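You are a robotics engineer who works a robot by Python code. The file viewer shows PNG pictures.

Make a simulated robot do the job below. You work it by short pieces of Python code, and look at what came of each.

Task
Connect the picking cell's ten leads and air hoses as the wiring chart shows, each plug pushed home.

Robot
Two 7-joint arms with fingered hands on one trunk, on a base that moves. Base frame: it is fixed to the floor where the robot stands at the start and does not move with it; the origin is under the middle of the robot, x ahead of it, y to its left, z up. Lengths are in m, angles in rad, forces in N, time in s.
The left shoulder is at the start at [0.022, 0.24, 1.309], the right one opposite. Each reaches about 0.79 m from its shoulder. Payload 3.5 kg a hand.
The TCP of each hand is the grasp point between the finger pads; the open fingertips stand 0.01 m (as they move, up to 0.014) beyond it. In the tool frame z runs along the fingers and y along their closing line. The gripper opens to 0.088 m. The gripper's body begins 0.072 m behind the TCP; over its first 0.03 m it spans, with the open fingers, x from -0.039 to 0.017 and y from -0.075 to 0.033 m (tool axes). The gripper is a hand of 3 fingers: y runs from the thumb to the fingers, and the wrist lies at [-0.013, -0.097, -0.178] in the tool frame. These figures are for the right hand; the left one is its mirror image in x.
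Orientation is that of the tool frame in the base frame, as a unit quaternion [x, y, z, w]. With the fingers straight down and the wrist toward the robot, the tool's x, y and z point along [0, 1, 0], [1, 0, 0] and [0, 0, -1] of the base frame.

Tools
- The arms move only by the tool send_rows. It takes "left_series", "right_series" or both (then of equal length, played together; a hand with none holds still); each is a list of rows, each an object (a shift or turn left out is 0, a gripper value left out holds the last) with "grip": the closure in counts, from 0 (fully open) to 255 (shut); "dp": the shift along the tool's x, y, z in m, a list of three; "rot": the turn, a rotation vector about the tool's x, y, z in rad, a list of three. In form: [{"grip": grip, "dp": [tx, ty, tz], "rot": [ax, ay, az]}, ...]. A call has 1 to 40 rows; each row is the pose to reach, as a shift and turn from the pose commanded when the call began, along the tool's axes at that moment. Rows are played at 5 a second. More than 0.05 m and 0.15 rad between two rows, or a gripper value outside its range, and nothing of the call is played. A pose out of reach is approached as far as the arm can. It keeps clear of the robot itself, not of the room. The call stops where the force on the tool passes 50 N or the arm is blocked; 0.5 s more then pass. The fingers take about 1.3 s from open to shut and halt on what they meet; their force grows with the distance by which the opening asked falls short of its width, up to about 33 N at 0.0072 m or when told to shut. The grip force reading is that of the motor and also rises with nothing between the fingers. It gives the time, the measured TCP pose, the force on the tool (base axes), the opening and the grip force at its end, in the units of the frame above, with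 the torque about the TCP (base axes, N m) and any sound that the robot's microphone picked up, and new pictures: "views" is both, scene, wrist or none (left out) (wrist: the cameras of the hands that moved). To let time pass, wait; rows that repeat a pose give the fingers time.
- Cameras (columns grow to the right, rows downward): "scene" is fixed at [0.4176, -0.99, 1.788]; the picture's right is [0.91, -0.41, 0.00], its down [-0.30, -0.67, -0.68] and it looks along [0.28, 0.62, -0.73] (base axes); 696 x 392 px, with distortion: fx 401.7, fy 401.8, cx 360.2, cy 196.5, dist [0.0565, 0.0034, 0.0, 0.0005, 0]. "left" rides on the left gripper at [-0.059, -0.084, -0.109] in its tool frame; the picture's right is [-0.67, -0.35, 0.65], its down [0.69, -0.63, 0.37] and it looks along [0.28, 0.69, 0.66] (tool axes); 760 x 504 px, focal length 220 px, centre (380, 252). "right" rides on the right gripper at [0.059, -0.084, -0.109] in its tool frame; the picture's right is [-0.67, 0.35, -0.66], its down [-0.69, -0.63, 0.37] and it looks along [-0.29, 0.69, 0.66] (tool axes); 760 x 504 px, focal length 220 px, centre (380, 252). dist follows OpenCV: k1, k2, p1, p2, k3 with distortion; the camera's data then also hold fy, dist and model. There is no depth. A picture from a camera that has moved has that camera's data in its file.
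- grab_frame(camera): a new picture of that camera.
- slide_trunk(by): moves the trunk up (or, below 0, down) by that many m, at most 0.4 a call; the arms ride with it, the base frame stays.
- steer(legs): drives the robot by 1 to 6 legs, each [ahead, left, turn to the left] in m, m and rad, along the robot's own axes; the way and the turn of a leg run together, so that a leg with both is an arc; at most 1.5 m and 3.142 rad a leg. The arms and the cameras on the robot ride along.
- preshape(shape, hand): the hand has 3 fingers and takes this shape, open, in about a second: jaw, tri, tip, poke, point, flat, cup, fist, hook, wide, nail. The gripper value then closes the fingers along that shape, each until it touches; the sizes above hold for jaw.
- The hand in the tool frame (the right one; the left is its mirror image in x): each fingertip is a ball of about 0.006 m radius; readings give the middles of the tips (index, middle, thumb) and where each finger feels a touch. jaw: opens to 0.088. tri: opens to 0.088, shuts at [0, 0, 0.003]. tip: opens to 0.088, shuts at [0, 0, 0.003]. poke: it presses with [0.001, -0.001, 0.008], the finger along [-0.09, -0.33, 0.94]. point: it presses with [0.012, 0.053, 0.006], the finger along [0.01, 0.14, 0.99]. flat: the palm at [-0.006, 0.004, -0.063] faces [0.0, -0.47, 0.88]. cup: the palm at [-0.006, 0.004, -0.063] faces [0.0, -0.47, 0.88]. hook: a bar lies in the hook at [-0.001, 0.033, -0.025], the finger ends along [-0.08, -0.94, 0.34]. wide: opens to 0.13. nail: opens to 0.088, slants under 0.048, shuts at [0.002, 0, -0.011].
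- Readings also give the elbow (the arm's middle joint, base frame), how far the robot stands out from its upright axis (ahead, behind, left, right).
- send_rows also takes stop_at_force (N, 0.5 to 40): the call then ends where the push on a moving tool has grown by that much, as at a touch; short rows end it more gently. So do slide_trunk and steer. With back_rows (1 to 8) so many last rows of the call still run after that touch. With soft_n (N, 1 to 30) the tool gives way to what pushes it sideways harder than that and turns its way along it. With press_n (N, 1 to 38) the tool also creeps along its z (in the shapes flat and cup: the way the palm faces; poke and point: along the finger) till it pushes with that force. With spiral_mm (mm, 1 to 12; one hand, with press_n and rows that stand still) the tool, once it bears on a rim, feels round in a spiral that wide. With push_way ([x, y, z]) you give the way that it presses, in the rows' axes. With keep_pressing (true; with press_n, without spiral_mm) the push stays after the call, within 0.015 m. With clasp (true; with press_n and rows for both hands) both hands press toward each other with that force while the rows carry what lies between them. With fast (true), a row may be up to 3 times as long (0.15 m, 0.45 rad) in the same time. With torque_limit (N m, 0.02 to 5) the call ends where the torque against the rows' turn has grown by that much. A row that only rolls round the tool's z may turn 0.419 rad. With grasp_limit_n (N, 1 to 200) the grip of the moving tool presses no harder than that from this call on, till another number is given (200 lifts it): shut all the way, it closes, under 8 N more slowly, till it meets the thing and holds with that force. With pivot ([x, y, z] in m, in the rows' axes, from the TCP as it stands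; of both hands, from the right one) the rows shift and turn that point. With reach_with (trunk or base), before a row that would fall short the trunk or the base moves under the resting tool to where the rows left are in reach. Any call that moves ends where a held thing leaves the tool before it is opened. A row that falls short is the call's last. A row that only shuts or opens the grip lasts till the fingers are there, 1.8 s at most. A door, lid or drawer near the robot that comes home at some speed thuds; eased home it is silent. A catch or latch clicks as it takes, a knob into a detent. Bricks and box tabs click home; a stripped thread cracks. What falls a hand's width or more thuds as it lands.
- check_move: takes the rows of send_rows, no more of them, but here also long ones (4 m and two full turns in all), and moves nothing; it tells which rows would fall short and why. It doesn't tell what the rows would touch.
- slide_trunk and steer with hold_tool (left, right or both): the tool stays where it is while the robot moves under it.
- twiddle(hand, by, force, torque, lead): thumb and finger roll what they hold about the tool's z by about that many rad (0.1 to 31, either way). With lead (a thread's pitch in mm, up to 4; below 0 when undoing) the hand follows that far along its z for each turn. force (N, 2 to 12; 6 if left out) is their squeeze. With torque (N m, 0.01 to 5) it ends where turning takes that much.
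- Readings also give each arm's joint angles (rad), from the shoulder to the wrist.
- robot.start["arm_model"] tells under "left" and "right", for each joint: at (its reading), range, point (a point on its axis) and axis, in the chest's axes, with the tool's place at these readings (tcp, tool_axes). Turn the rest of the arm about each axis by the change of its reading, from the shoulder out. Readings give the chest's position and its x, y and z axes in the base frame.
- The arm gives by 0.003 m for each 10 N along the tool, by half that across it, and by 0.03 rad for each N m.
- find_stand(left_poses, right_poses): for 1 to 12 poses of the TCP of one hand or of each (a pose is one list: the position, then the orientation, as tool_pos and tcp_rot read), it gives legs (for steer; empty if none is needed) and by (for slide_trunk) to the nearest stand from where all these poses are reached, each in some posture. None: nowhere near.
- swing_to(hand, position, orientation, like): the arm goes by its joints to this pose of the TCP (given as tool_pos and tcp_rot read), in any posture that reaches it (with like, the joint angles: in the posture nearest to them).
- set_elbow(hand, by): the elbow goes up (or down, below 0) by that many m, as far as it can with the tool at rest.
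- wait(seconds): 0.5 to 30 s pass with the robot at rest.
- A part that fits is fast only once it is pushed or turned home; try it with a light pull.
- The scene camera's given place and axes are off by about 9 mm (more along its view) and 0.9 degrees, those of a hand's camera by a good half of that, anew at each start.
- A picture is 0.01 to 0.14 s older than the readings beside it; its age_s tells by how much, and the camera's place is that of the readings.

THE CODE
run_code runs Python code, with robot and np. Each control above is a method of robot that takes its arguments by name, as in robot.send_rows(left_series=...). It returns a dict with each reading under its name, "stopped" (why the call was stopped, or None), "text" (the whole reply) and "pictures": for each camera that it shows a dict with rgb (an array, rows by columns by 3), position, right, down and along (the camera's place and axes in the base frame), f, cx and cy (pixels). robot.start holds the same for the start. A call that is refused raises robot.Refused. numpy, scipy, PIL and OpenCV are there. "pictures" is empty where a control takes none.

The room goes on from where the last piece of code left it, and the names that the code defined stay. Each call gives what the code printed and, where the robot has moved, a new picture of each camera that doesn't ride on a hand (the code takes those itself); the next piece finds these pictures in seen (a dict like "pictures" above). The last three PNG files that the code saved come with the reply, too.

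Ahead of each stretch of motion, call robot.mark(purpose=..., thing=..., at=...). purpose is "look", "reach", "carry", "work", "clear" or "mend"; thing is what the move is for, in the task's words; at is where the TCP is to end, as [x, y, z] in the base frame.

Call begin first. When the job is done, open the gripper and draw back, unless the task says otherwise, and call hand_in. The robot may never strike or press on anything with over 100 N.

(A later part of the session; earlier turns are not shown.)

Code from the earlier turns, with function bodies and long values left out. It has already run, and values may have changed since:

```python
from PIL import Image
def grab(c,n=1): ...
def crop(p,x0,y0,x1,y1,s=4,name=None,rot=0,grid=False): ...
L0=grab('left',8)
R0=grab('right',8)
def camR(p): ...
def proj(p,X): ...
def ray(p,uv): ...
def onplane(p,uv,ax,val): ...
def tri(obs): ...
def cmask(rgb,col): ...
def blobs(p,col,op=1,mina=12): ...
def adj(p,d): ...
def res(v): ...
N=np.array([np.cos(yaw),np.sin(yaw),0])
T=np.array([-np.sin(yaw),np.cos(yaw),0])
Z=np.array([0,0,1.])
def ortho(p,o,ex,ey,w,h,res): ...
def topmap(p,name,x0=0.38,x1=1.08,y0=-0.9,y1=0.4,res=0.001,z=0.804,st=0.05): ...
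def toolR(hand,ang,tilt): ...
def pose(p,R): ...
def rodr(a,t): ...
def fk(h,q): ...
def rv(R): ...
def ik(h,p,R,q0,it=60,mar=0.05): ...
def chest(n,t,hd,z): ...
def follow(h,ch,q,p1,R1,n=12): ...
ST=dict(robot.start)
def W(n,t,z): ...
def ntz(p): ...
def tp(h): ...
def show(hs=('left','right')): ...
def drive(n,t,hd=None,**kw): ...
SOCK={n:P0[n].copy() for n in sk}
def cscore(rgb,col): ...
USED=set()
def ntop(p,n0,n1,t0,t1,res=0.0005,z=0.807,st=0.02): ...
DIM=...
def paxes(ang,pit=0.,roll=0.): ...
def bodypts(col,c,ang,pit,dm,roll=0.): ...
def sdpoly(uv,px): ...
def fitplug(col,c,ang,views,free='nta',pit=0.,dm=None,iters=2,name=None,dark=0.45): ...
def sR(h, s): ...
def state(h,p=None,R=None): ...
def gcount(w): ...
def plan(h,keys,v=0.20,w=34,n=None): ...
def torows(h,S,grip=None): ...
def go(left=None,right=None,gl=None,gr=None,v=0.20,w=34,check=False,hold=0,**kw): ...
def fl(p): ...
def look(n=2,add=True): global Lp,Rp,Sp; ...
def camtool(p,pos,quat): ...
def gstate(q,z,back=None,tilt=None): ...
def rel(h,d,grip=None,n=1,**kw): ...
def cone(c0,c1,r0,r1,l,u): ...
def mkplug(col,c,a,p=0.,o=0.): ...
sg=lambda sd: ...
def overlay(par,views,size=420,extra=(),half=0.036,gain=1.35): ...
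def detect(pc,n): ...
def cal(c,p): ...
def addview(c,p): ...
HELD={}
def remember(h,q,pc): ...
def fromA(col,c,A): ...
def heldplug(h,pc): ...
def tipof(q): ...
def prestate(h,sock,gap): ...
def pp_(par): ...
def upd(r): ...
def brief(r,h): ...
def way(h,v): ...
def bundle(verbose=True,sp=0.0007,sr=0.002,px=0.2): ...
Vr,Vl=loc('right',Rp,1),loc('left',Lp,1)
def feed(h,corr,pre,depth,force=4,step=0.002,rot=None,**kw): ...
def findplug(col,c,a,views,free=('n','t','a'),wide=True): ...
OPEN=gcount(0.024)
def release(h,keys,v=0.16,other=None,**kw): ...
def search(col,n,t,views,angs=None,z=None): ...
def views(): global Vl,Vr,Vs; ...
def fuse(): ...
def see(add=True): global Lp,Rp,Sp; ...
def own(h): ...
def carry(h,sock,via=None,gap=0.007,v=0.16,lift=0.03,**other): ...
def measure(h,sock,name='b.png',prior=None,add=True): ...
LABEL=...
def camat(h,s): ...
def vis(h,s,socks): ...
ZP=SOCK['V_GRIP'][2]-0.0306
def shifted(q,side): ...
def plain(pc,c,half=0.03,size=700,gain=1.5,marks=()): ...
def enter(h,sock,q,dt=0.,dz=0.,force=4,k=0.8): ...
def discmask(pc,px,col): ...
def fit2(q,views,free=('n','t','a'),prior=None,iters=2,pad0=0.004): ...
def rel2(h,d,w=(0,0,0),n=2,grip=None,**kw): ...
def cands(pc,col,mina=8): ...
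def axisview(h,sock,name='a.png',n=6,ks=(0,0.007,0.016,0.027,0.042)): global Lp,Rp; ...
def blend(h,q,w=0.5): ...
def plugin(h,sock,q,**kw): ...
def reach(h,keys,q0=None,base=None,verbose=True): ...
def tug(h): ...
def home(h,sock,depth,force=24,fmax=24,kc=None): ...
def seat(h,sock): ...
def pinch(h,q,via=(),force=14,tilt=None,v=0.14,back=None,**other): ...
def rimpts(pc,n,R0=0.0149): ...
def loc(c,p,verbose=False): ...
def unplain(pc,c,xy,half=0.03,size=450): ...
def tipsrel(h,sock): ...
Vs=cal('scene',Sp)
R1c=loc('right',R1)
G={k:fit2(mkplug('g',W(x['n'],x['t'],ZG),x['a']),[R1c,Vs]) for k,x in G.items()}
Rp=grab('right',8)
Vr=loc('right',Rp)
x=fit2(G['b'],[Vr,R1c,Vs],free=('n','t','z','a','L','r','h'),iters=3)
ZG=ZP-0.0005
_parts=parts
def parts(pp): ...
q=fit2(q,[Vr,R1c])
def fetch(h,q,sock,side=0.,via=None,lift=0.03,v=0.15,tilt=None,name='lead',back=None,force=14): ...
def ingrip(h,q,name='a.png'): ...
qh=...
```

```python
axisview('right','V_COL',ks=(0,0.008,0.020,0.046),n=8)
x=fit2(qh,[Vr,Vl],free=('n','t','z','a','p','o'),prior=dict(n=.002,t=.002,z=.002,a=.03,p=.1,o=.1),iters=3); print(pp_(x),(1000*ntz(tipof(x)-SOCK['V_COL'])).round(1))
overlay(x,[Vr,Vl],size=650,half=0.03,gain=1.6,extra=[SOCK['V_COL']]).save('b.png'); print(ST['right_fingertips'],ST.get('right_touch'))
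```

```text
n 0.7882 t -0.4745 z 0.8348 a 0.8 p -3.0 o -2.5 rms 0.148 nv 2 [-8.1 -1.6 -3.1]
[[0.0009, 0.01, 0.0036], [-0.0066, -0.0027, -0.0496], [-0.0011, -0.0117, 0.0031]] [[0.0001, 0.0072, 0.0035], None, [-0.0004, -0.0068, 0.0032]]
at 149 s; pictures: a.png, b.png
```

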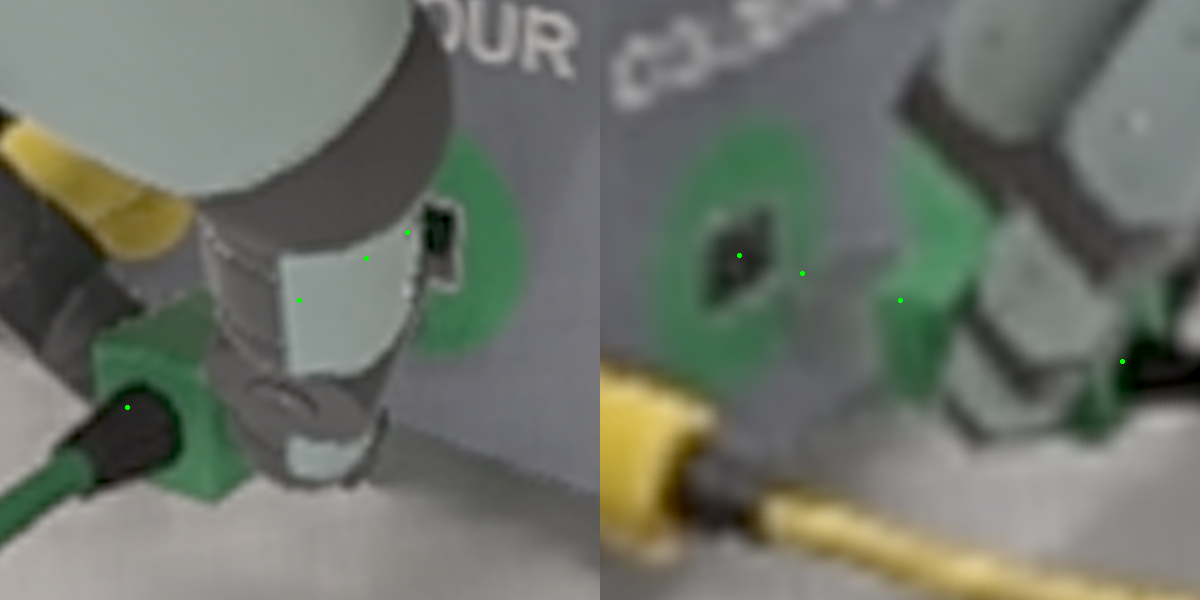

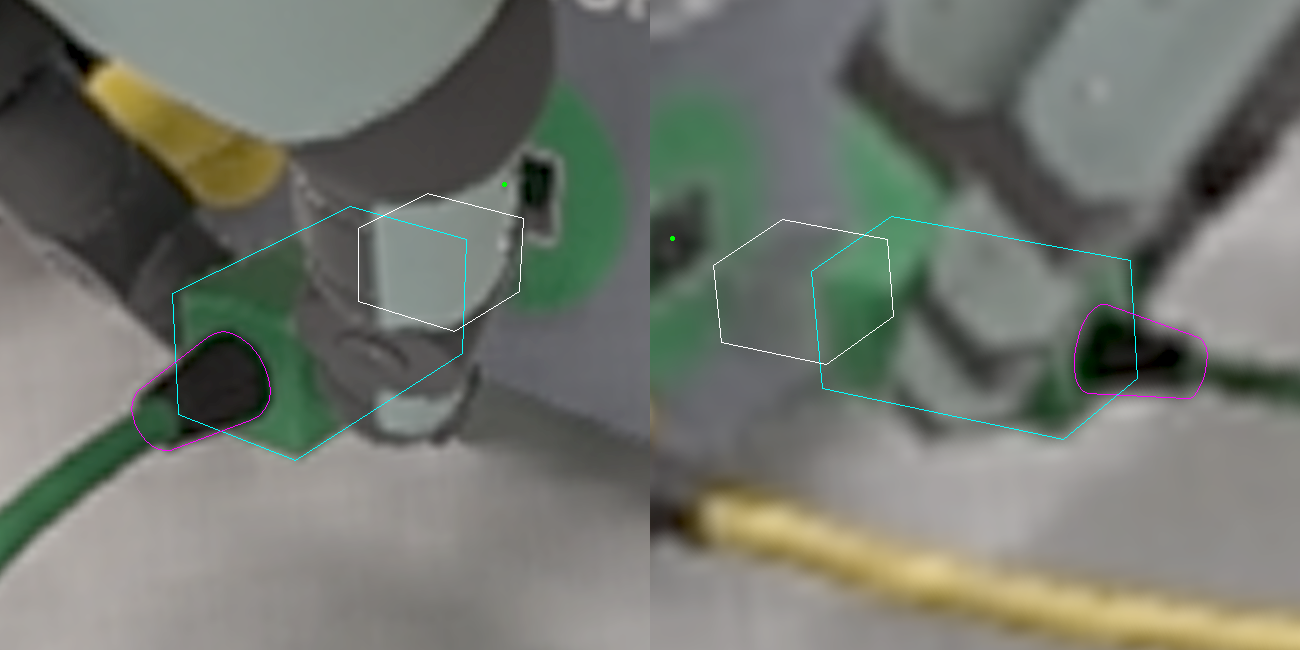

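```python
def mouthM(h,sock):
    F=np.array(ST[h+'_ft_force']); return np.array(ST[h+'_ft_torque'])+np.cross(tp(h)[0]-SOCK[sock],F),F
def push(h,sock,depth,force=22,fmax=21,first=True,steps=7):
    D=DIM[HELD[h]['col']]; sgn=1 if h=='left' else -1; heard=None
    for i in range(steps):
        M,F=mouthM(h,sock); m=ntz(M); f=ntz(F); p,R=tp(h)
        m=np.sign(m)*np.maximum(0,np.abs(m)-0.025); w=np.clip(0.75*m,-0.09,0.09); w[0]=w[0]*(D is DIM['g']); w=W(*w)
        d=np.cross(w,p-SOCK[sock]); adv=0.006 if (i==0 and first) else 0.004 if -f[0]<14 else 0.002 if -f[0]<fmax else 0.
        if i==0 and first: d=d+sgn*0.0016*T; w=w-sgn*np.radians(2.5)*Z
        elif first and i<3: d=d+sgn*0.0005*T; w=w-sgn*np.radians(1.5)*Z
        d=d+adv*N; rows=[{'grip':255,'dp':[float(x) for x in R.T@d*u],'rot':[float(x) for x in R.T@w*u]} for u in ((0.2,0.6,1) if (i==0 and first) else (0.5,1))]
        r=upd(robot.send_rows(**{h+'_series':rows},grasp_limit_n=force)); M,F=mouthM(h,sock); ft=ST[h+'_fingertips']
        print(' step',i,'F',ntz(F).round(1),'M',ntz(M).round(2),'gf',ST[h+'_gripper_force'],'tips',ft[0],ft[2],'gap',round((SOCK[sock]-tp(h)[0])@N*1000,1),r['stopped'],r.get('heard'))
        if r.get('heard') or r['stopped'] or (SOCK[sock]-tp(h)[0])@N<0.0105 or ft[0][1]-ft[2][1]<0.011: heard=r.get('heard'); break
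    return seat(h,sock),heard
def plugin(h,sock,q,**kw):
    q2,dep=enter(h,sock,q,**kw); dp=(tipof(heldplug(h,own(h)[0]))-SOCK[sock])@N
    if max(dep,dp-0.001)>0.0015: return push(h,sock,max(dep,dp-0.001))
    print('NOT ENTERED'); return q2,None
x['o']=np.radians(-1.5)
q3,hd=plugin('right','V_COL',x,dt=-0.0002)
```

```text
fed [ 0.2  1.9 -0.7] stopped in row 8 (ri None
pred n 0.8007 t -0.4723 z 0.8364 a 0.0 p -0.4 o -0.3 rms 0.000 nv  tip [ 4.5  0.3 -0.4] ns 5 10
fit  n 0.8002 t -0.4725 z 0.8372 a -2.2 p 0.8 o -0.3 rms 0.129 nv 2 tip [ 4.  -0.9  1. ]
 step 0 F [-6.9  0.6 -0.7] M [-0.03  0.01  0.04] gf 19.6 tips [0.0009, 0.0103, 0.0031] [0.0015, -0.0099, 0.0015] gap 22.6 None None
 step 1 F [-11.3   0.6  -0.4] M [ 0.02 -0.05  0.04] gf 22.3 tips [0.0009, 0.0103, 0.0031] [0.0034, -0.0101, 0.002] gap 20.2 None None
 step 2 F [-10.9   2.6  -0.9] M [ 0.   -0.05 -0.02] gf 22.0 tips [0.0009, 0.0116, 0.0043] [0.0036, -0.0088, 0.002] gap 15.7 None snap
seat [-13.3  -0.5   0.2] 0.128
at 154 s; pictures: scene, b.png, c.png
```

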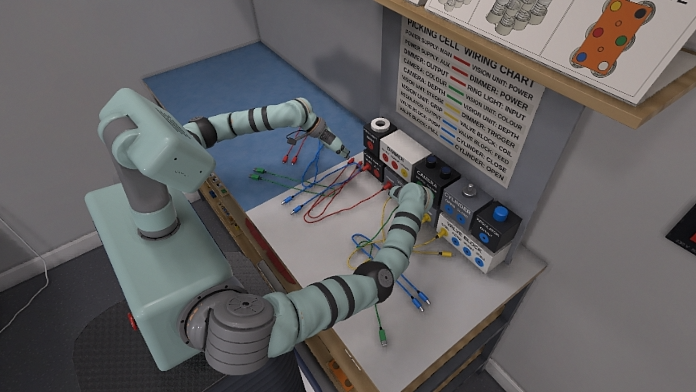

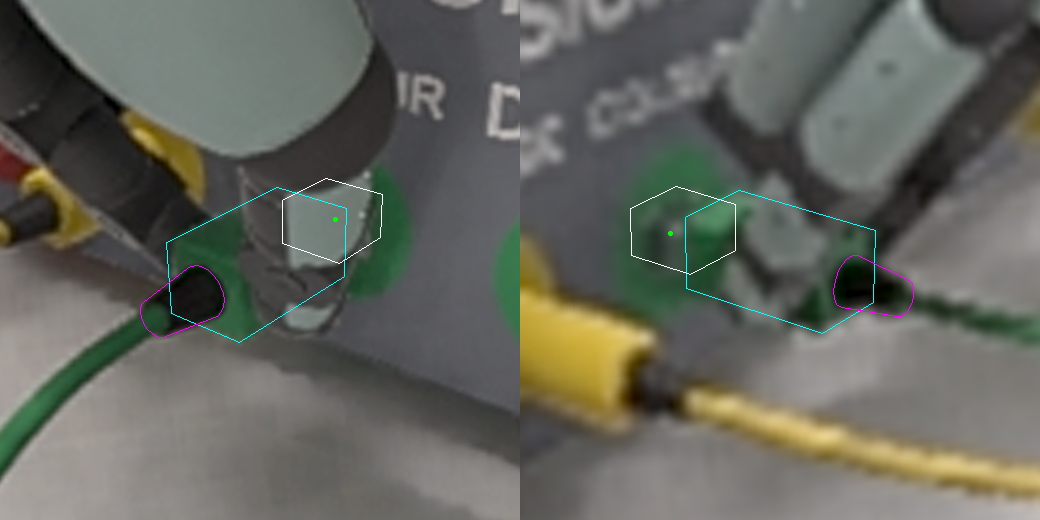

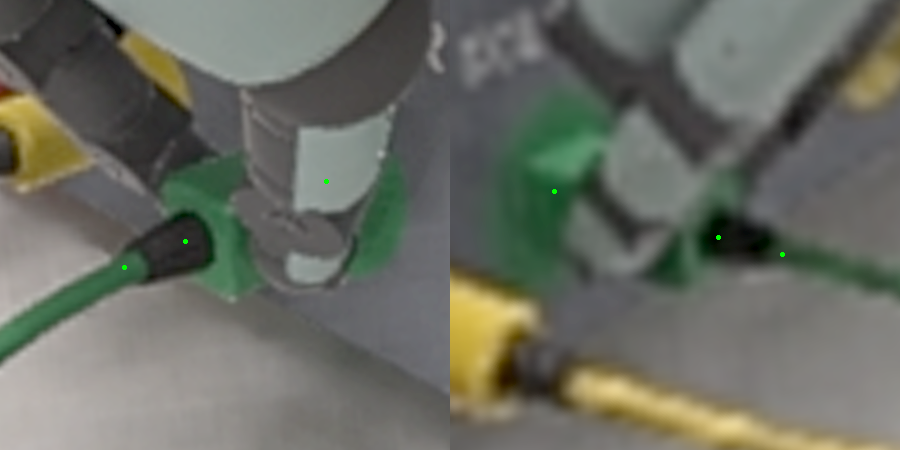

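```python
print(cands(Vs,'g')); q=search('g',0.484,-0.755,[Vs],angs=[-120],z=ZG); print(pp_(q))
if q['rms']<0.15 and q['nv']:
    tug('right'); USED.add('V_COL')
    robot.mark(purpose='clear',thing='green lead plug in VISION UNIT: COLOUR',at=fl(W(0.78,-0.475,0.87)))
    r=release('right',[[0.63,-0.60,0.92,-55,0,30],gstate(q,0.85,back=0.014,tilt=28)],v=0.2,hold=1); see()
    q=findplug('g',q['c'],q['a'],[Vr]); print(pp_(q)); overlay(q,[Vr,Vs]).save('a.png'); ntop(Vs,0.38,0.84,-0.88,-0.2,0.0006,st=0.05).save('c.png'); show()
```

```text
[([0.53, -0.026], 348), ([0.503, -0.045], 458), ([0.487, -0.749], 327)]
n 0.4876 t -0.7478 z 0.8055 a -118.2 p 0.0 o 0.0 rms 0.064 nv 1
pull [ 2.3  2.8 -0.5] None
n 0.4868 t -0.7507 z 0.8055 a -116.9 p 0.0 o 0.0 rms 0.080 nv 1
left ntz [ 0.7338 -0.2502  0.9251] F [ 0.3 -0.1 -0.7] w 0.0243 gf 0.0 elb [ 0.39 -0.03  1.04] q [ 0.88  1.   -0.57  1.65  1.66 -1.13 -0.64]
right ntz [ 0.4937 -0.737   0.8483] F [ 0.3 -0.1 -0.4] w 0.0254 gf 0.0 elb [ 0.23 -0.73  0.84] q [ 0.21  0.07 -0.33  2.29  0.41 -2.77  1.44]
base [ 0.135 -0.48 ] 12.4 chest z 1.145 t 162.0 stopped None
at 162 s; pictures: scene, a.png, c.png
```

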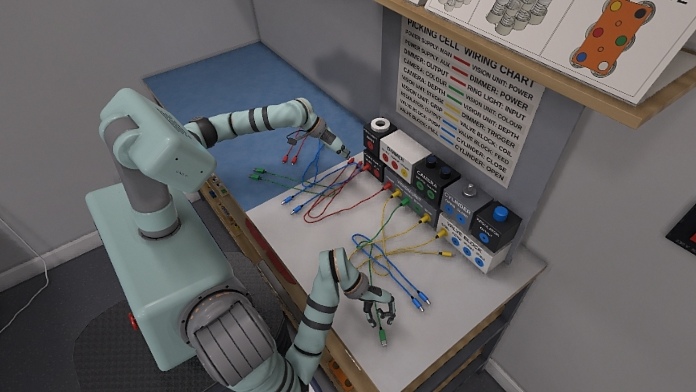

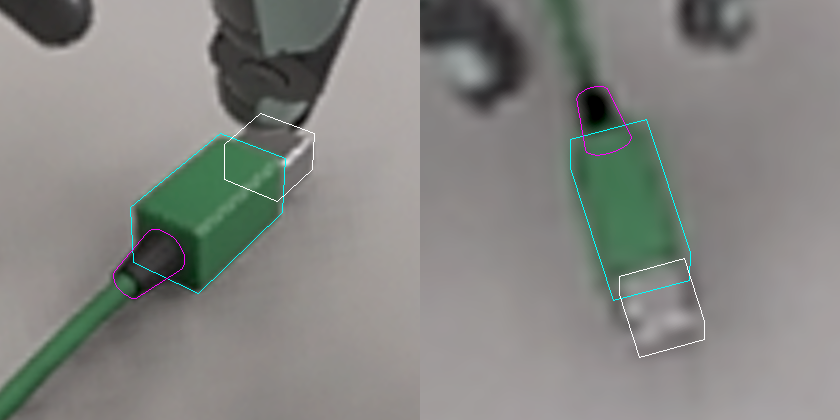

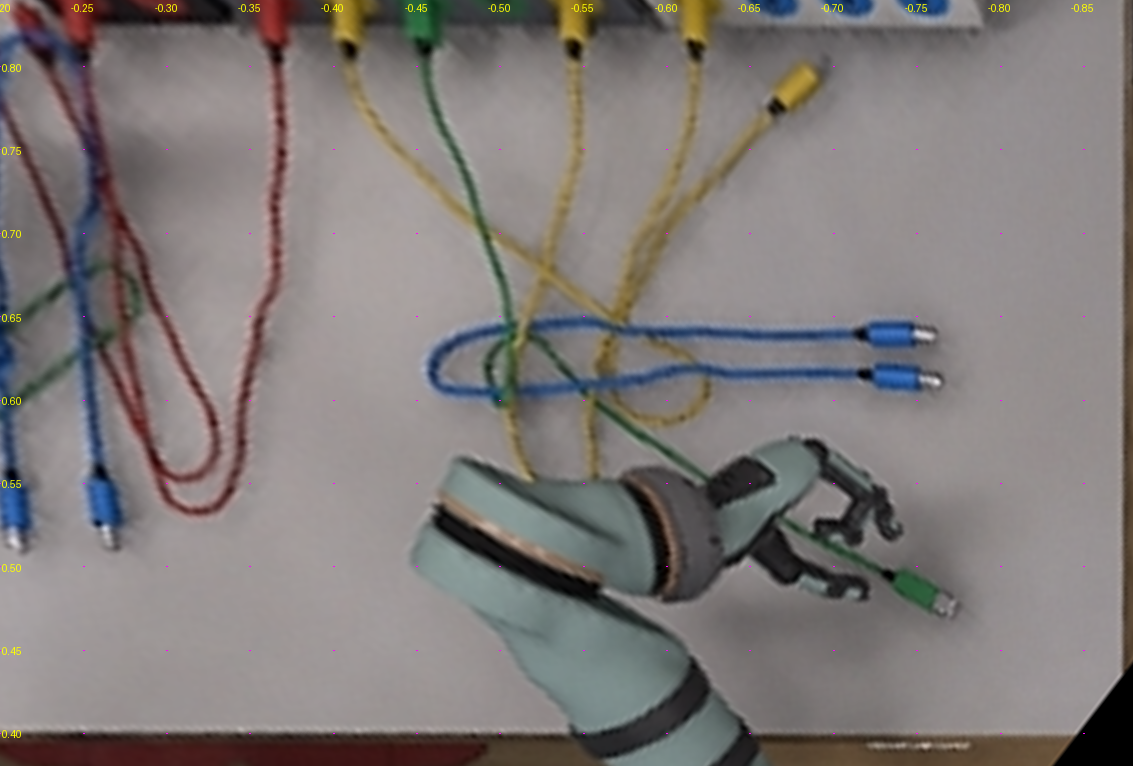

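```python
qh=fetch('right',q,'C_COL',tilt=28,name='green lead',via=[[0.475,-0.62,0.85,-80,0,28],[0.52,-0.50,0.875,-30,0,28],[0.65,-0.53,0.935,-3,0,28]],v=0.17)
axisview('right','C_COL',ks=(0,0.007,0.019,0.045),n=4)
```

```text
down [   0.4905   -0.7448    0.8109 -116.7313   -0.1631   27.8751] [-0.4 -0.3  0.1] None
pressed 0.8093 [0.3 0.4 2.8] [[0.003, 0.02, 0.0108], None, None]
shut 13.6 [[0.001, 0.0091, 0.0032], [-0.0002, -0.0114, 0.0018]] [[0.0008, 0.0066, 0.0034], None, [0.0003, -0.008, 0.0021]] None
in grip n 0.4876 t -0.7512 z 0.8055 a -116.9 p 0.0 o 0.0 rms 0.099 nv 1 tool [-0.0046 -0.0003  0.0072]
carried [ 0.7812 -0.5579  0.9408 -0.1106  0.0979 27.9434] [-0.3  0.6 -0.4] 0.009 5.9 None None
pred n 0.7876 t -0.5595 z 0.9357 a -0.3 p -0.0 o 0.1 rms 0.000 nv  tip [-8.4 -1.2 -0.6] ns 12 14
fit  n 0.7861 t -0.5601 z 0.9361 a -0.0 p 2.5 o 0.1 rms 0.184 nv 2 tip [-9.9 -1.8  1. ]
at 172 s; pictures: scene, b.png, a.png
```

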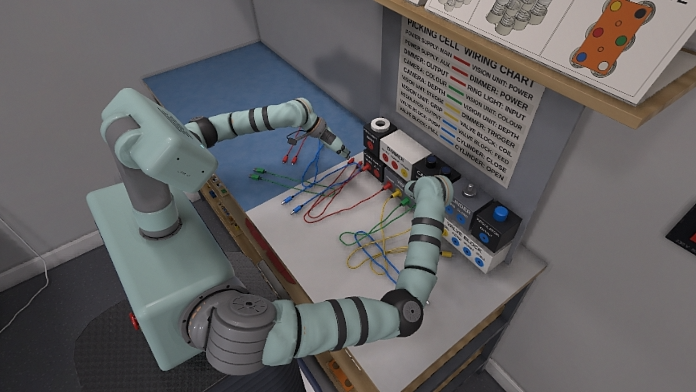

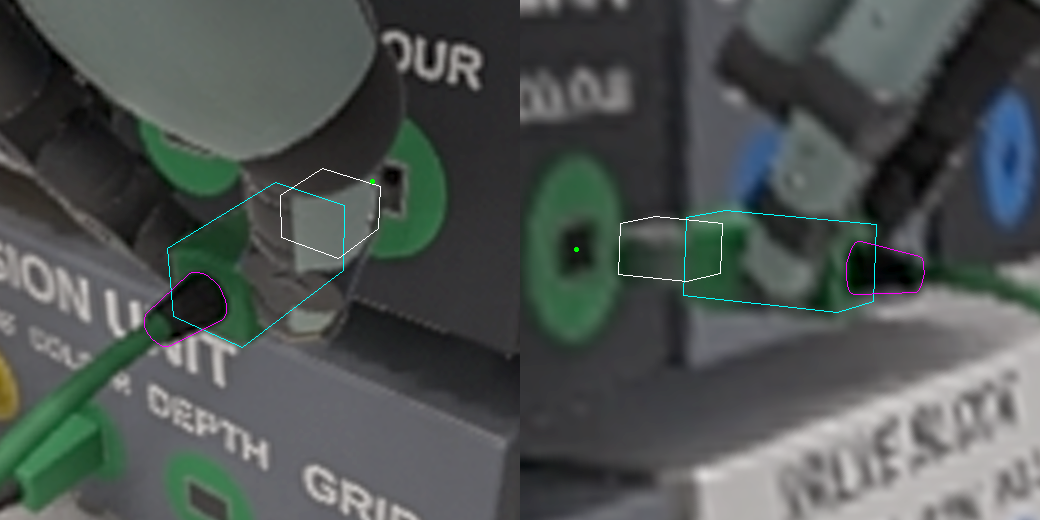

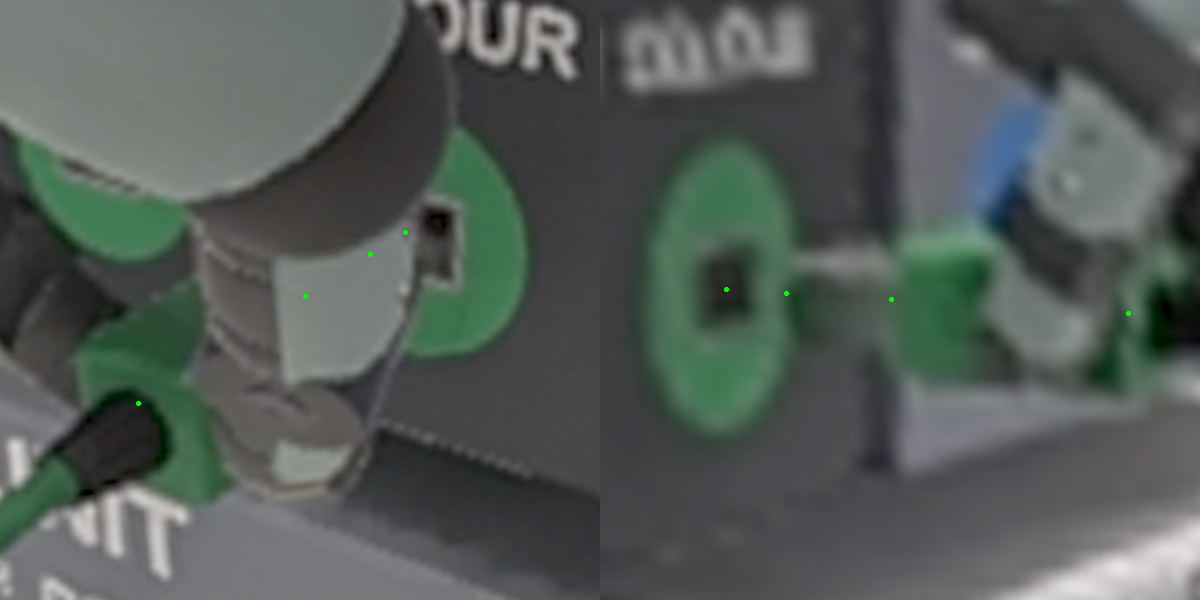

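```python
qq=mkplug('g',SOCK['C_COL']+W(-0.0342,-0.0015,-0.0007),0.,np.radians(0.6))
q3,hd=plugin('right','C_COL',qq)
```

```text
fed [ 0.8 -0.4  0.1] stopped in row 7 (ri None
pred n 0.7997 t -0.5573 z 0.9366 a -0.0 p 0.3 o -0.4 rms 0.000 nv  tip [3.7 1.  0.4] ns 13 15
fit  n 0.7980 t -0.5580 z 0.9372 a -1.4 p 2.6 o -0.4 rms 0.121 nv 2 tip [ 1.9 -0.3  2.1]
 step 0 F [-3.3 -0.1 -1.3] M [ 0.02 -0.02  0.02] gf 22.5 tips [0.001, 0.0084, 0.0036] [0.0007, -0.011, 0.0023] gap 25.5 None None
 step 1 F [-10.6   1.   -1.1] M [-0.01 -0.05  0.01] gf 22.5 tips [0.002, 0.0094, 0.0035] [0.0024, -0.0111, 0.0017] gap 21.9 None None
 step 2 F [-9.4 -0.5 -1.2] M [-0.    0.01  0.03] gf 22.2 tips [0.002, 0.0094, 0.0035] [0.0029, -0.0113, 0.0022] gap 16.7 None snap
seat [-14.1  -0.5   0.7] 0.125
at 176 s; pictures: scene, b.png, c.png
```

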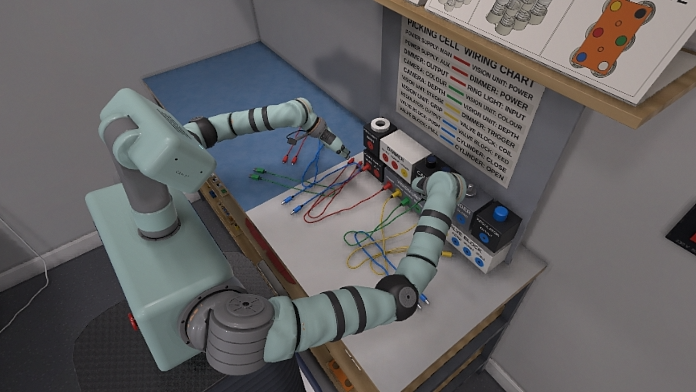

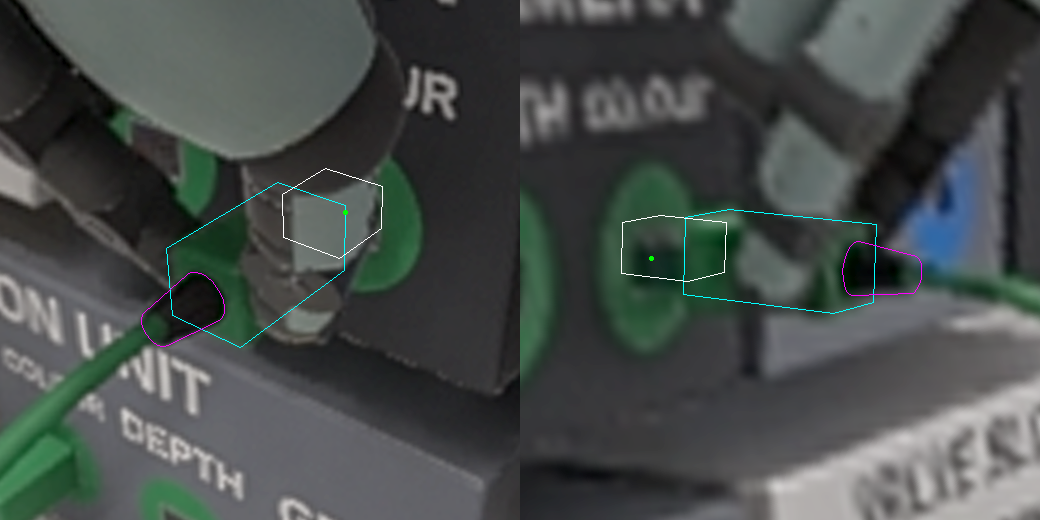

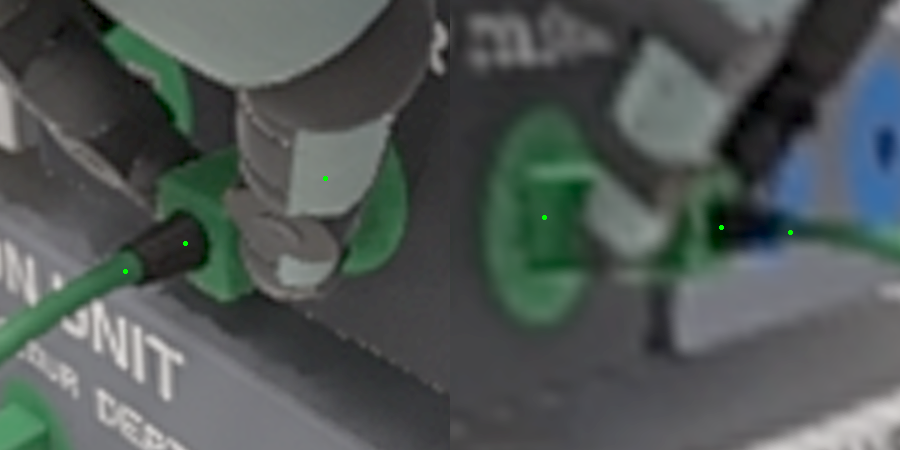

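```python
Lp=grab('left',4); Vl=loc('left',Lp)
ntop(Vl,0.56,0.84,-0.42,-0.1,0.0003,z=0.803,st=0.05).save('a.png')
L0c=loc('left',L0); R0c=loc('right',R0)
ntop(L0c,0.44,0.86,-0.36,0.2,0.0005,z=0.803,st=0.05).save('b.png')
Sp=grab('scene',6); Vs=cal('scene',Sp)
G1={'a':search('g',0.528,-0.028,[L0c,R0c,Vs],angs=[122],z=ZG),'b':search('g',0.500,-0.047,[L0c,R0c,Vs],angs=[122],z=ZG)}
for k in G1: print(pp_(G1[k]))
reach('left',[[0.6,-0.15,0.92,70,0,28],gstate(G1['b'],0.85,tilt=28),gstate(G1['b'],0.81,tilt=28),[0.45,-0.15,0.85,90,0,28],[0.46,-0.35,0.86,40,0,28],[0.6,-0.48,0.87,5,0,28],[0.81,-0.517,0.84,0,0,28],[0.81,-0.517,0.84,-6,0,28]])
for s_ in ([0.74,-0.71,0.95,-12,0,30],[0.745,-0.70,0.92,-12,0,30]): print(vis('right',s_,['V_DEP','C_DEP']))
```

```text
n 0.5313 t -0.0294 z 0.8055 a 122.1 p 0.0 o 0.0 rms 0.090 nv 3
n 0.5029 t -0.0474 z 0.8055 a 121.7 p 0.0 o 0.0 rms 0.084 nv 3
[ 0.6  -0.15  0.92 70.    0.   28.  ] err 0.0 q [ 0.54  1.29 -0.47  2.29  1.08 -1.64  1.  ] elbow [0.3  0.04 1.06]
[  0.507  -0.053   0.85  121.67    0.     28.   ] err 0.1 q [ 0.31  1.25 -0.48  2.26  1.26 -2.34  2.06] elbow [0.26 0.04 1.04]
[  0.507  -0.053   0.81  121.67    0.     28.   ] err 0.1 q [ 0.29  1.19 -0.56  2.18  1.08 -2.23  2.  ] elbow [0.26 0.03 1.02]
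[ 0.45 -0.15  0.85 90.    0.   28.  ] err 41.7 q [-0.08  0.02 -0.    2.45  0.21 -1.91  0.32] elbow [ 0.15 -0.23  0.84]
[ 0.46 -0.35  0.86 40.    0.   28.  ] err 37.5 q [-0.35 -0.35 -0.38  2.45  0.14 -1.63 -0.82] elbow [ 0.09 -0.35  0.88]
[ 0.6  -0.48  0.87  5.    0.   28.  ] err 0.0 q [ 0.43 -0.34 -0.14  1.97  0.84 -2.01 -0.65] elbow [ 0.28 -0.35  0.87]
[ 0.81  -0.517  0.84   0.     0.    28.   ] err 0.1 q [ 1.23 -0.08  0.1   0.62  0.9  -1.22 -1.2 ] elbow [ 0.47 -0.33  1.01]
[ 0.81  -0.517  0.84  -6.     0.    28.   ] err 0.1 q [ 1.3  -0.06  0.13  0.48  0.99 -1.23 -1.36] elbow [ 0.48 -0.32  1.03]
['V_DEP: px(360,199) margin 46 dist 0.36 ang 59', 'C_DEP: px(421,193) margin 17 dist 0.33 ang 55']
['V_DEP: px(374,199) margin 35 dist 0.34 ang 58', 'C_DEP: px(442,192) margin 10 dist 0.31 ang 54']
at 176 s; pictures: a.png, b.png
```

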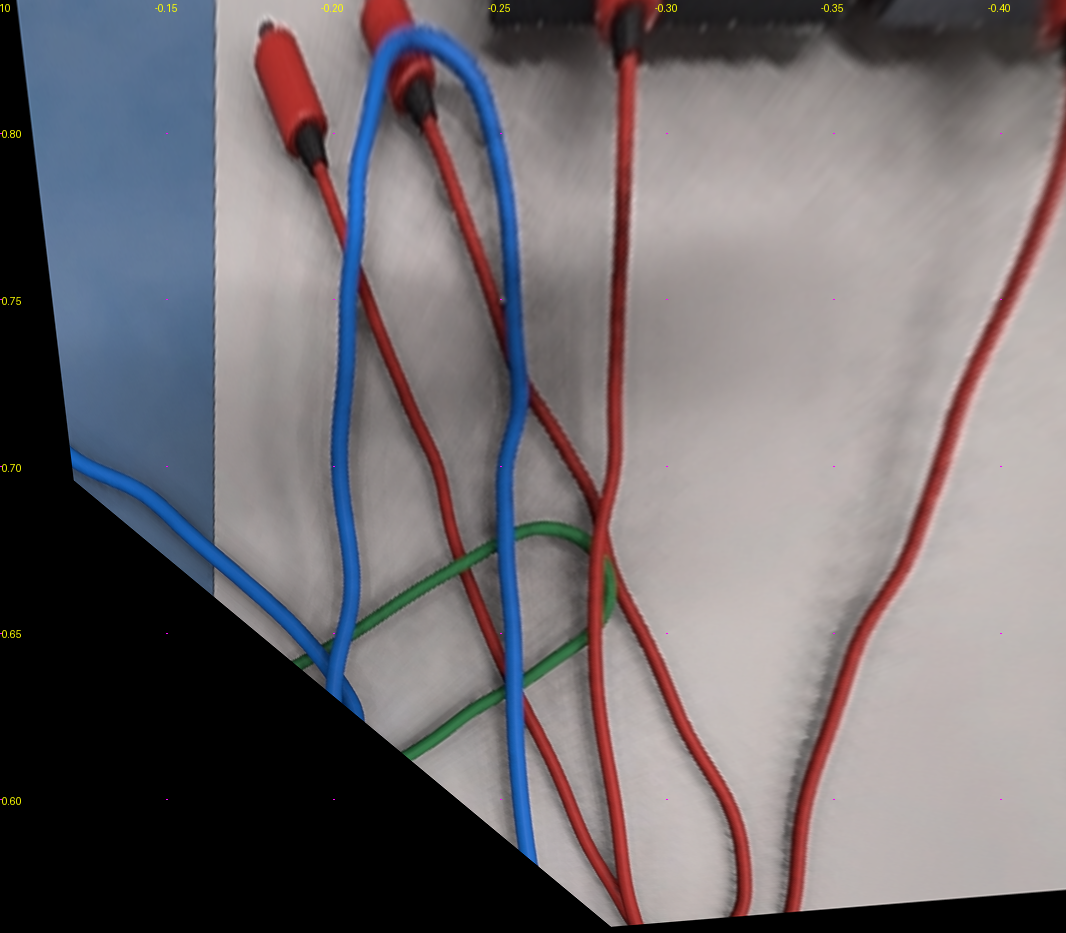

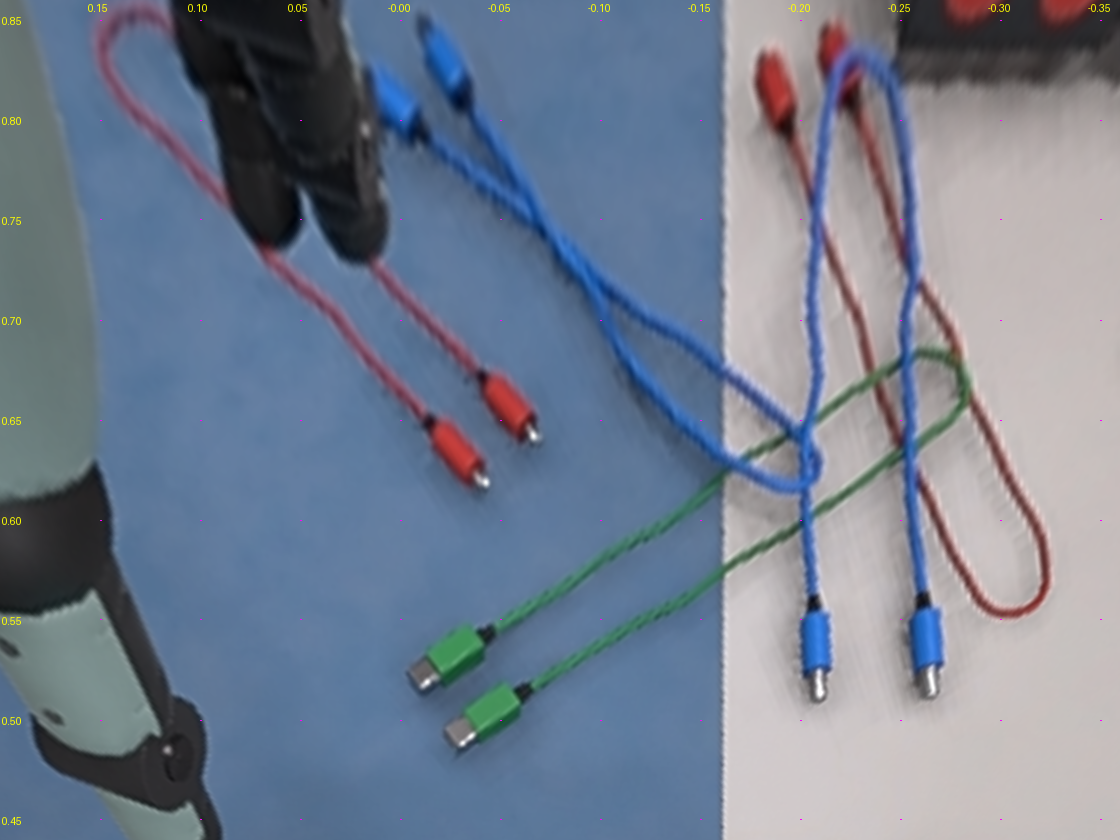

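```python
q=G1['b']
go(left=[[0.62,-0.15,0.92,65,0,32],gstate(q,0.85,tilt=33),gstate(q,0.81,tilt=33),gstate(q,0.85,tilt=33),[0.52,-0.17,0.87,85,0,33],[0.545,-0.35,0.875,35,0,33],[0.63,-0.49,0.875,3,0,33],[0.815,-0.517,0.84,-6,0,33]],check=True)
tug('right'); USED.add('C_COL')
robot.mark(purpose='clear',thing='green lead plug in CAMERA: COLOUR',at=fl(W(0.74,-0.71,0.95)))
r=release('right',[[0.74,-0.71,0.95,-14,0,30]],v=0.2,hold=1,other=dict(left=[[0.62,-0.15,0.92,65,0,32],gstate(q,0.85,back=0.014,tilt=33)],gl=gcount(0.022))); see(); show()
q=findplug('g',q['c'],q['a'],[Vl,L0c]); print(pp_(q)); overlay(q,[Vl,L0c]).save('a.png'); Image.fromarray(Rp['rgb']).save('b.png')
```

```text
46 rows: every row is in reach
left fingertips at the last pose, as now bent (base frame): [[0.911, -0.346, 0.837], [0.893, -0.326, 0.878], [0.908, -0.309, 0.837]]
pull [ 5.5 -0.2  0.7] None
left ntz [ 0.5087 -0.06    0.8489] F [ 0.1  0.6 -0.2] w 0.0203 gf 0.0 elb [0.26 0.01 0.99] q [ 0.3   1.07 -0.41  2.23  1.3  -2.63  2.08]
right ntz [ 0.7389 -0.7105  0.9498] F [0.6 0.2 0.8] w 0.0271 gf 0.0 elb [ 0.39 -0.92  1.04] q [ 0.9   0.96 -0.48  1.64  1.65 -1.26 -0.56]
base [ 0.135 -0.48 ] 12.4 chest z 1.1435 t 183.5 stopped None
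n 0.5006 t -0.0462 z 0.8055 a 123.1 p 0.0 o 0.0 rms 0.114 nv 2
at 184 s; pictures: scene, a.png, b.png
```

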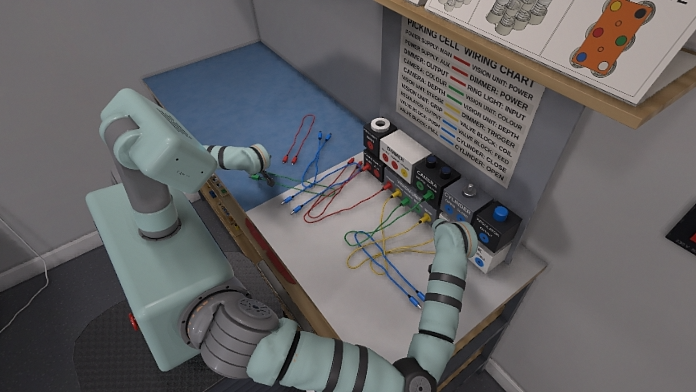

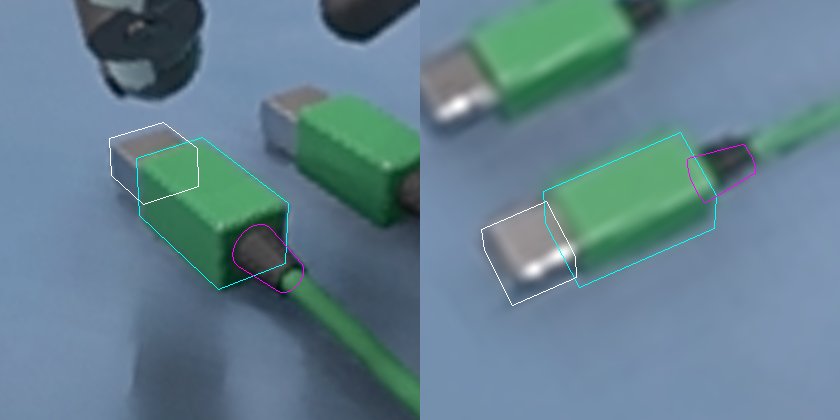

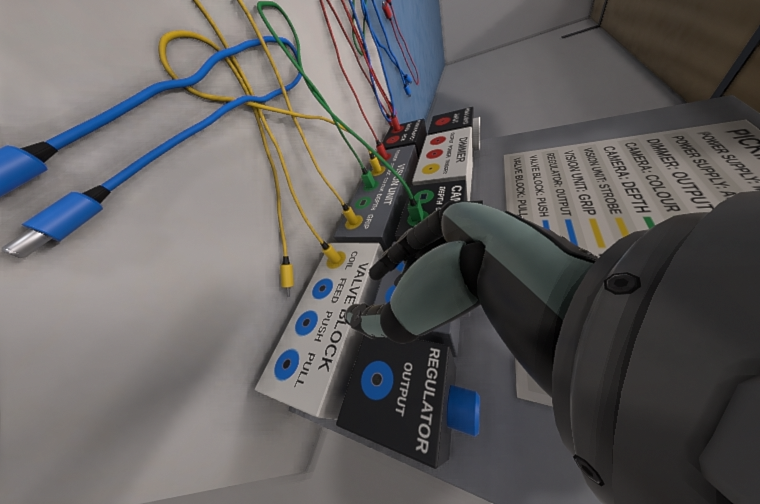

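```python
Sp=grab('scene',8);Vs=cal('scene',Sp); Rp=grab('right',4);Vr=loc('right',Rp)
crop(Sp,335,170,465,300,9,'a.png',grid=True); crop(Rp,230,0,460,240,5,'b.png',grid=20)
```

```text
at 184 s; pictures: a.png, b.png
```

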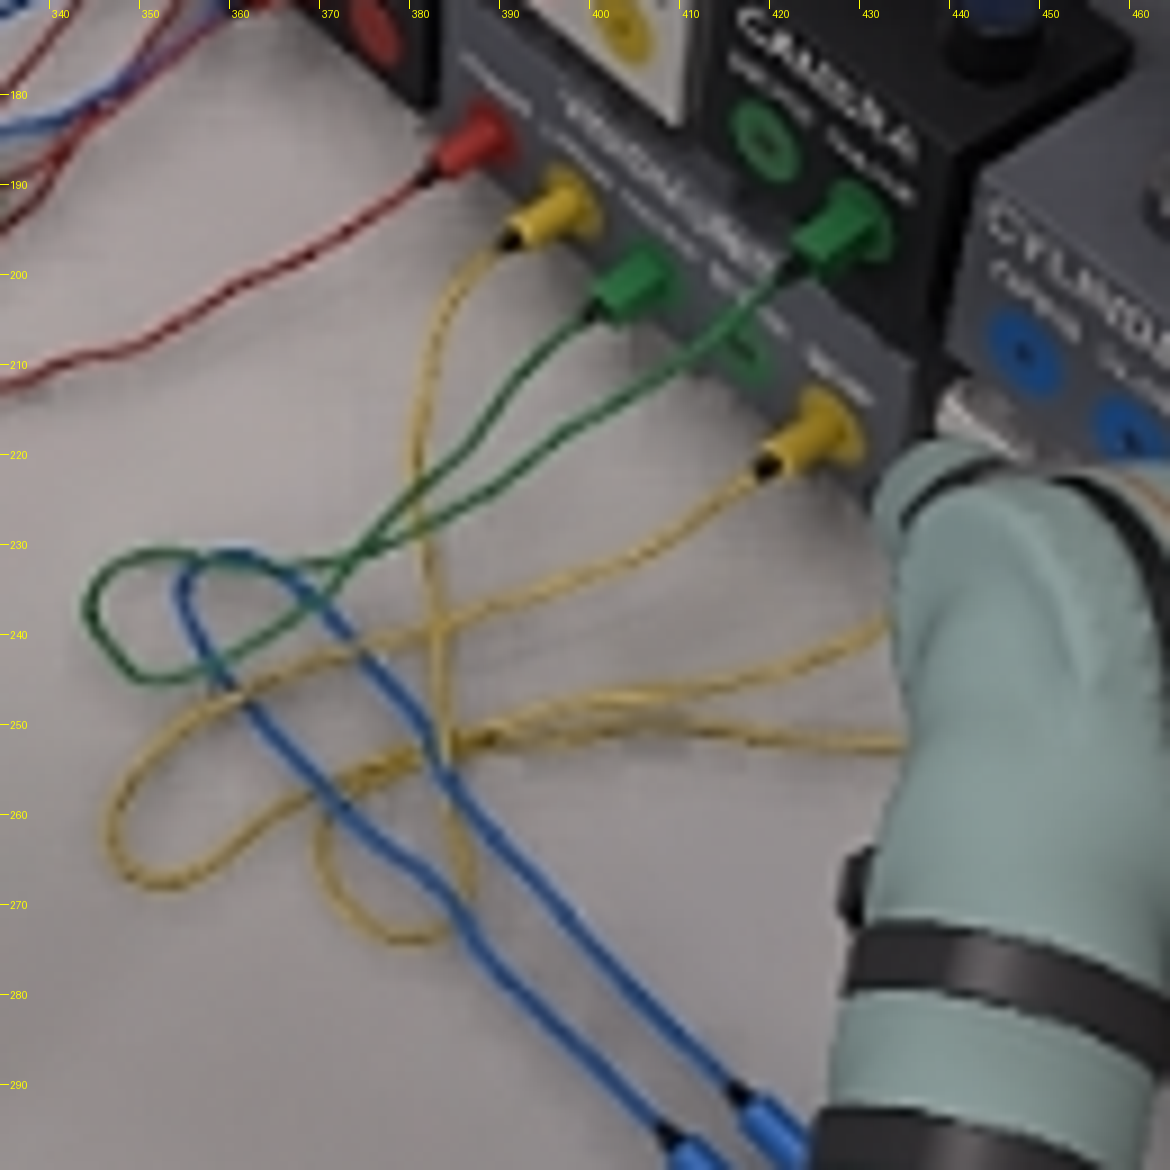

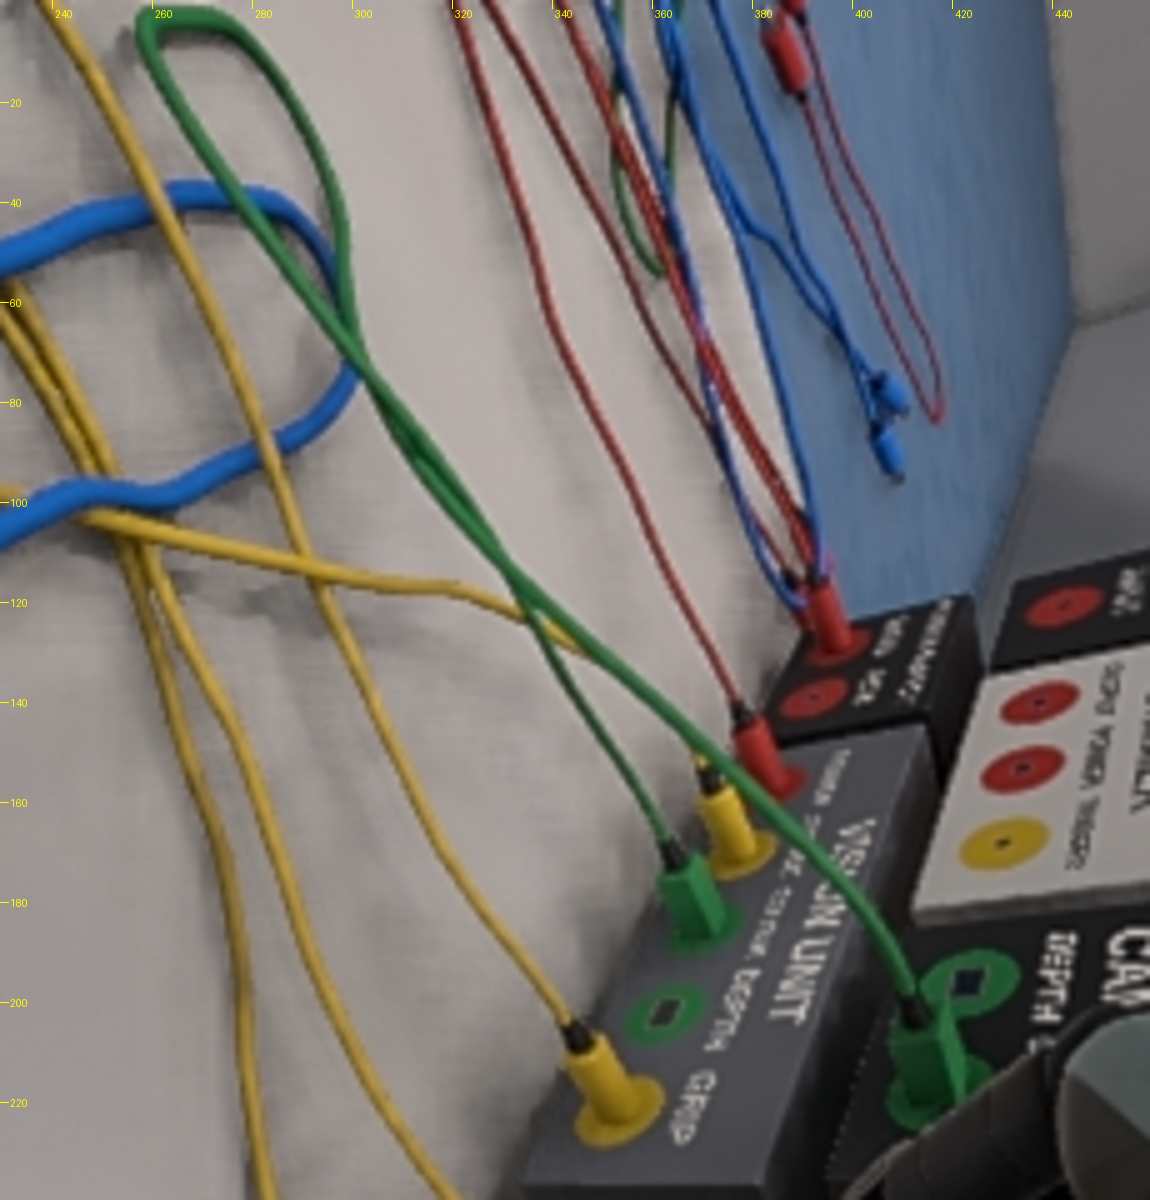

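```python
def curve3(pa,A,pb,B):
    A=np.array(A,float);B=np.array(B,float); s_=np.r_[0,np.cumsum(np.linalg.norm(np.diff(B,axis=0),axis=1))]; u=np.linspace(0,s_[-1],400); Bd=np.c_[np.interp(u,s_,B[:,0]),np.interp(u,s_,B[:,1])]
    db=ray(pb,Bd); out=[]
    for a in A:
        da=ray(pa,a)[0]; n=np.cross(da,db); e=np.abs((pb['position']-pa['position'])@n.T)/np.linalg.norm(n,axis=1); i=e.argmin()
        X,_=tri([(pa,a),(pb,Bd[i])]); out.append(np.r_[ntz(X),e[i]])
    return np.array(out)
As=np.array([(790,268),(740,320),(690,365),(570,430),(490,490),(420,528),(350,560),(290,565),(200,557),(150,553)])/9-0.5+[335,170]
Br=np.array([(910,1000),(870,915),(820,850),(720,765),(600,660),(510,570),(420,470),(355,340),(343,260),(330,170),(280,80),(230,25)])/5-0.5+[230,0]
print(curve3(Vs,As,Vr,Br).round(3))
```

```text
[[ 0.791 -0.557  0.935  0.   ]
 [ 0.764 -0.563  0.934  0.   ]
 [ 0.744 -0.563  0.927  0.   ]
 [ 0.72  -0.538  0.889  0.   ]
 [ 0.696 -0.527  0.867  0.   ]
 [ 0.679 -0.514  0.847  0.   ]
 [ 0.66  -0.501  0.832  0.   ]
 [ 0.649 -0.483  0.819  0.   ]
 [ 0.634 -0.453  0.805  0.   ]
 [ 0.623 -0.439  0.802  0.   ]]
at 184 s; pictures: none, as the robot has not moved
```

```python
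def carry(h,sock,via=None,gap=0.007,v=0.16,lift=0.03,pre=(0.025,0.004),**other):
    s1=prestate(h,sock,gap); s0=state(h); k1=s0.copy();k1[2]+=lift; k2=s1.copy();k2[0]-=pre[0];k2[2]+=pre[1]
    r=go(**{h:[k1]+list(via or [])+[k2,s1]},v=v,hold=1,**other); print('carried',state(h).round(4),ntz(ST[h+'_ft_force']).round(1),ST[h+'_fingertips'][::2],ST[h+'_gripper_force'],r['stopped'],r.get('heard')); return r
def fetch(h,q,sock,side=0.,via=None,lift=0.03,v=0.15,tilt=None,name='lead',back=None,force=14,**kw):
    robot.mark(purpose='reach',thing=name+' plug',at=fl(q['c']))
    if q['rms']>0.2 or not pinch(h,shifted(q,side),tilt=tilt,back=back,force=force): print('NOT PICKED'); return None
    q1=ingrip(h,q)
    robot.mark(purpose='carry',thing=name+' plug to '+LABEL[sock],at=fl(SOCK[sock]-0.035*N))
    r=carry(h,sock,lift=lift,v=v,via=via,**kw); return measure(h,sock)
q=fit2(q,[Vl]); print(pp_(q))
qh=fetch('left',q,'V_DEP',tilt=33,name='green lead',via=[[0.515,-0.17,0.87,85,0,33],[0.56,-0.33,0.88,35,0,33],[0.69,-0.42,0.885,0,0,33],[0.762,-0.475,0.877,-2,0,33]],v=0.16,pre=(0.007,0.014))
axisview('left','V_DEP',ks=(0,0.007,0.019,0.045),n=4)
```

```text
n 0.5004 t -0.0462 z 0.8055 a 123.5 p 0.0 o 0.0 rms 0.095 nv 1
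down [  0.5044  -0.052    0.8123 123.4846   0.4389  33.0202] [0.  0.1 0.5] None
pressed 0.8105 [ 1.1 -0.1  0.2] None
shut 6.5 [[-0.0012, 0.0091, 0.0032], [0.0, -0.0132, 0.0022]] [[-0.0013, 0.0062, 0.0041], None, [0.0001, -0.0082, 0.0017]] None
in grip n 0.4999 t -0.0446 z 0.8055 a 119.8 p 0.0 o 0.0 rms 0.143 nv 1 tool [0.0044 0.0007 0.0088]
carried [ 0.7807 -0.515   0.8401  3.3657  0.3369 32.8915] [ 0.1 -0.1 -0.2] [[-0.0014, 0.0086, 0.004], [-0.0004, -0.0128, 0.0025]] 6.2 None None
pred n 0.7877 t -0.5155 z 0.8366 a -0.3 p 0.0 o 0.1 rms 0.000 nv  tip [-8.4  0.7 -0. ] ns 4 11
fit  n 0.7864 t -0.5141 z 0.8370 a 0.6 p 3.3 o 0.1 rms 0.129 nv 2 tip [-9.7  2.4  1.8]
at 196 s; pictures: scene, b.png, a.png
```

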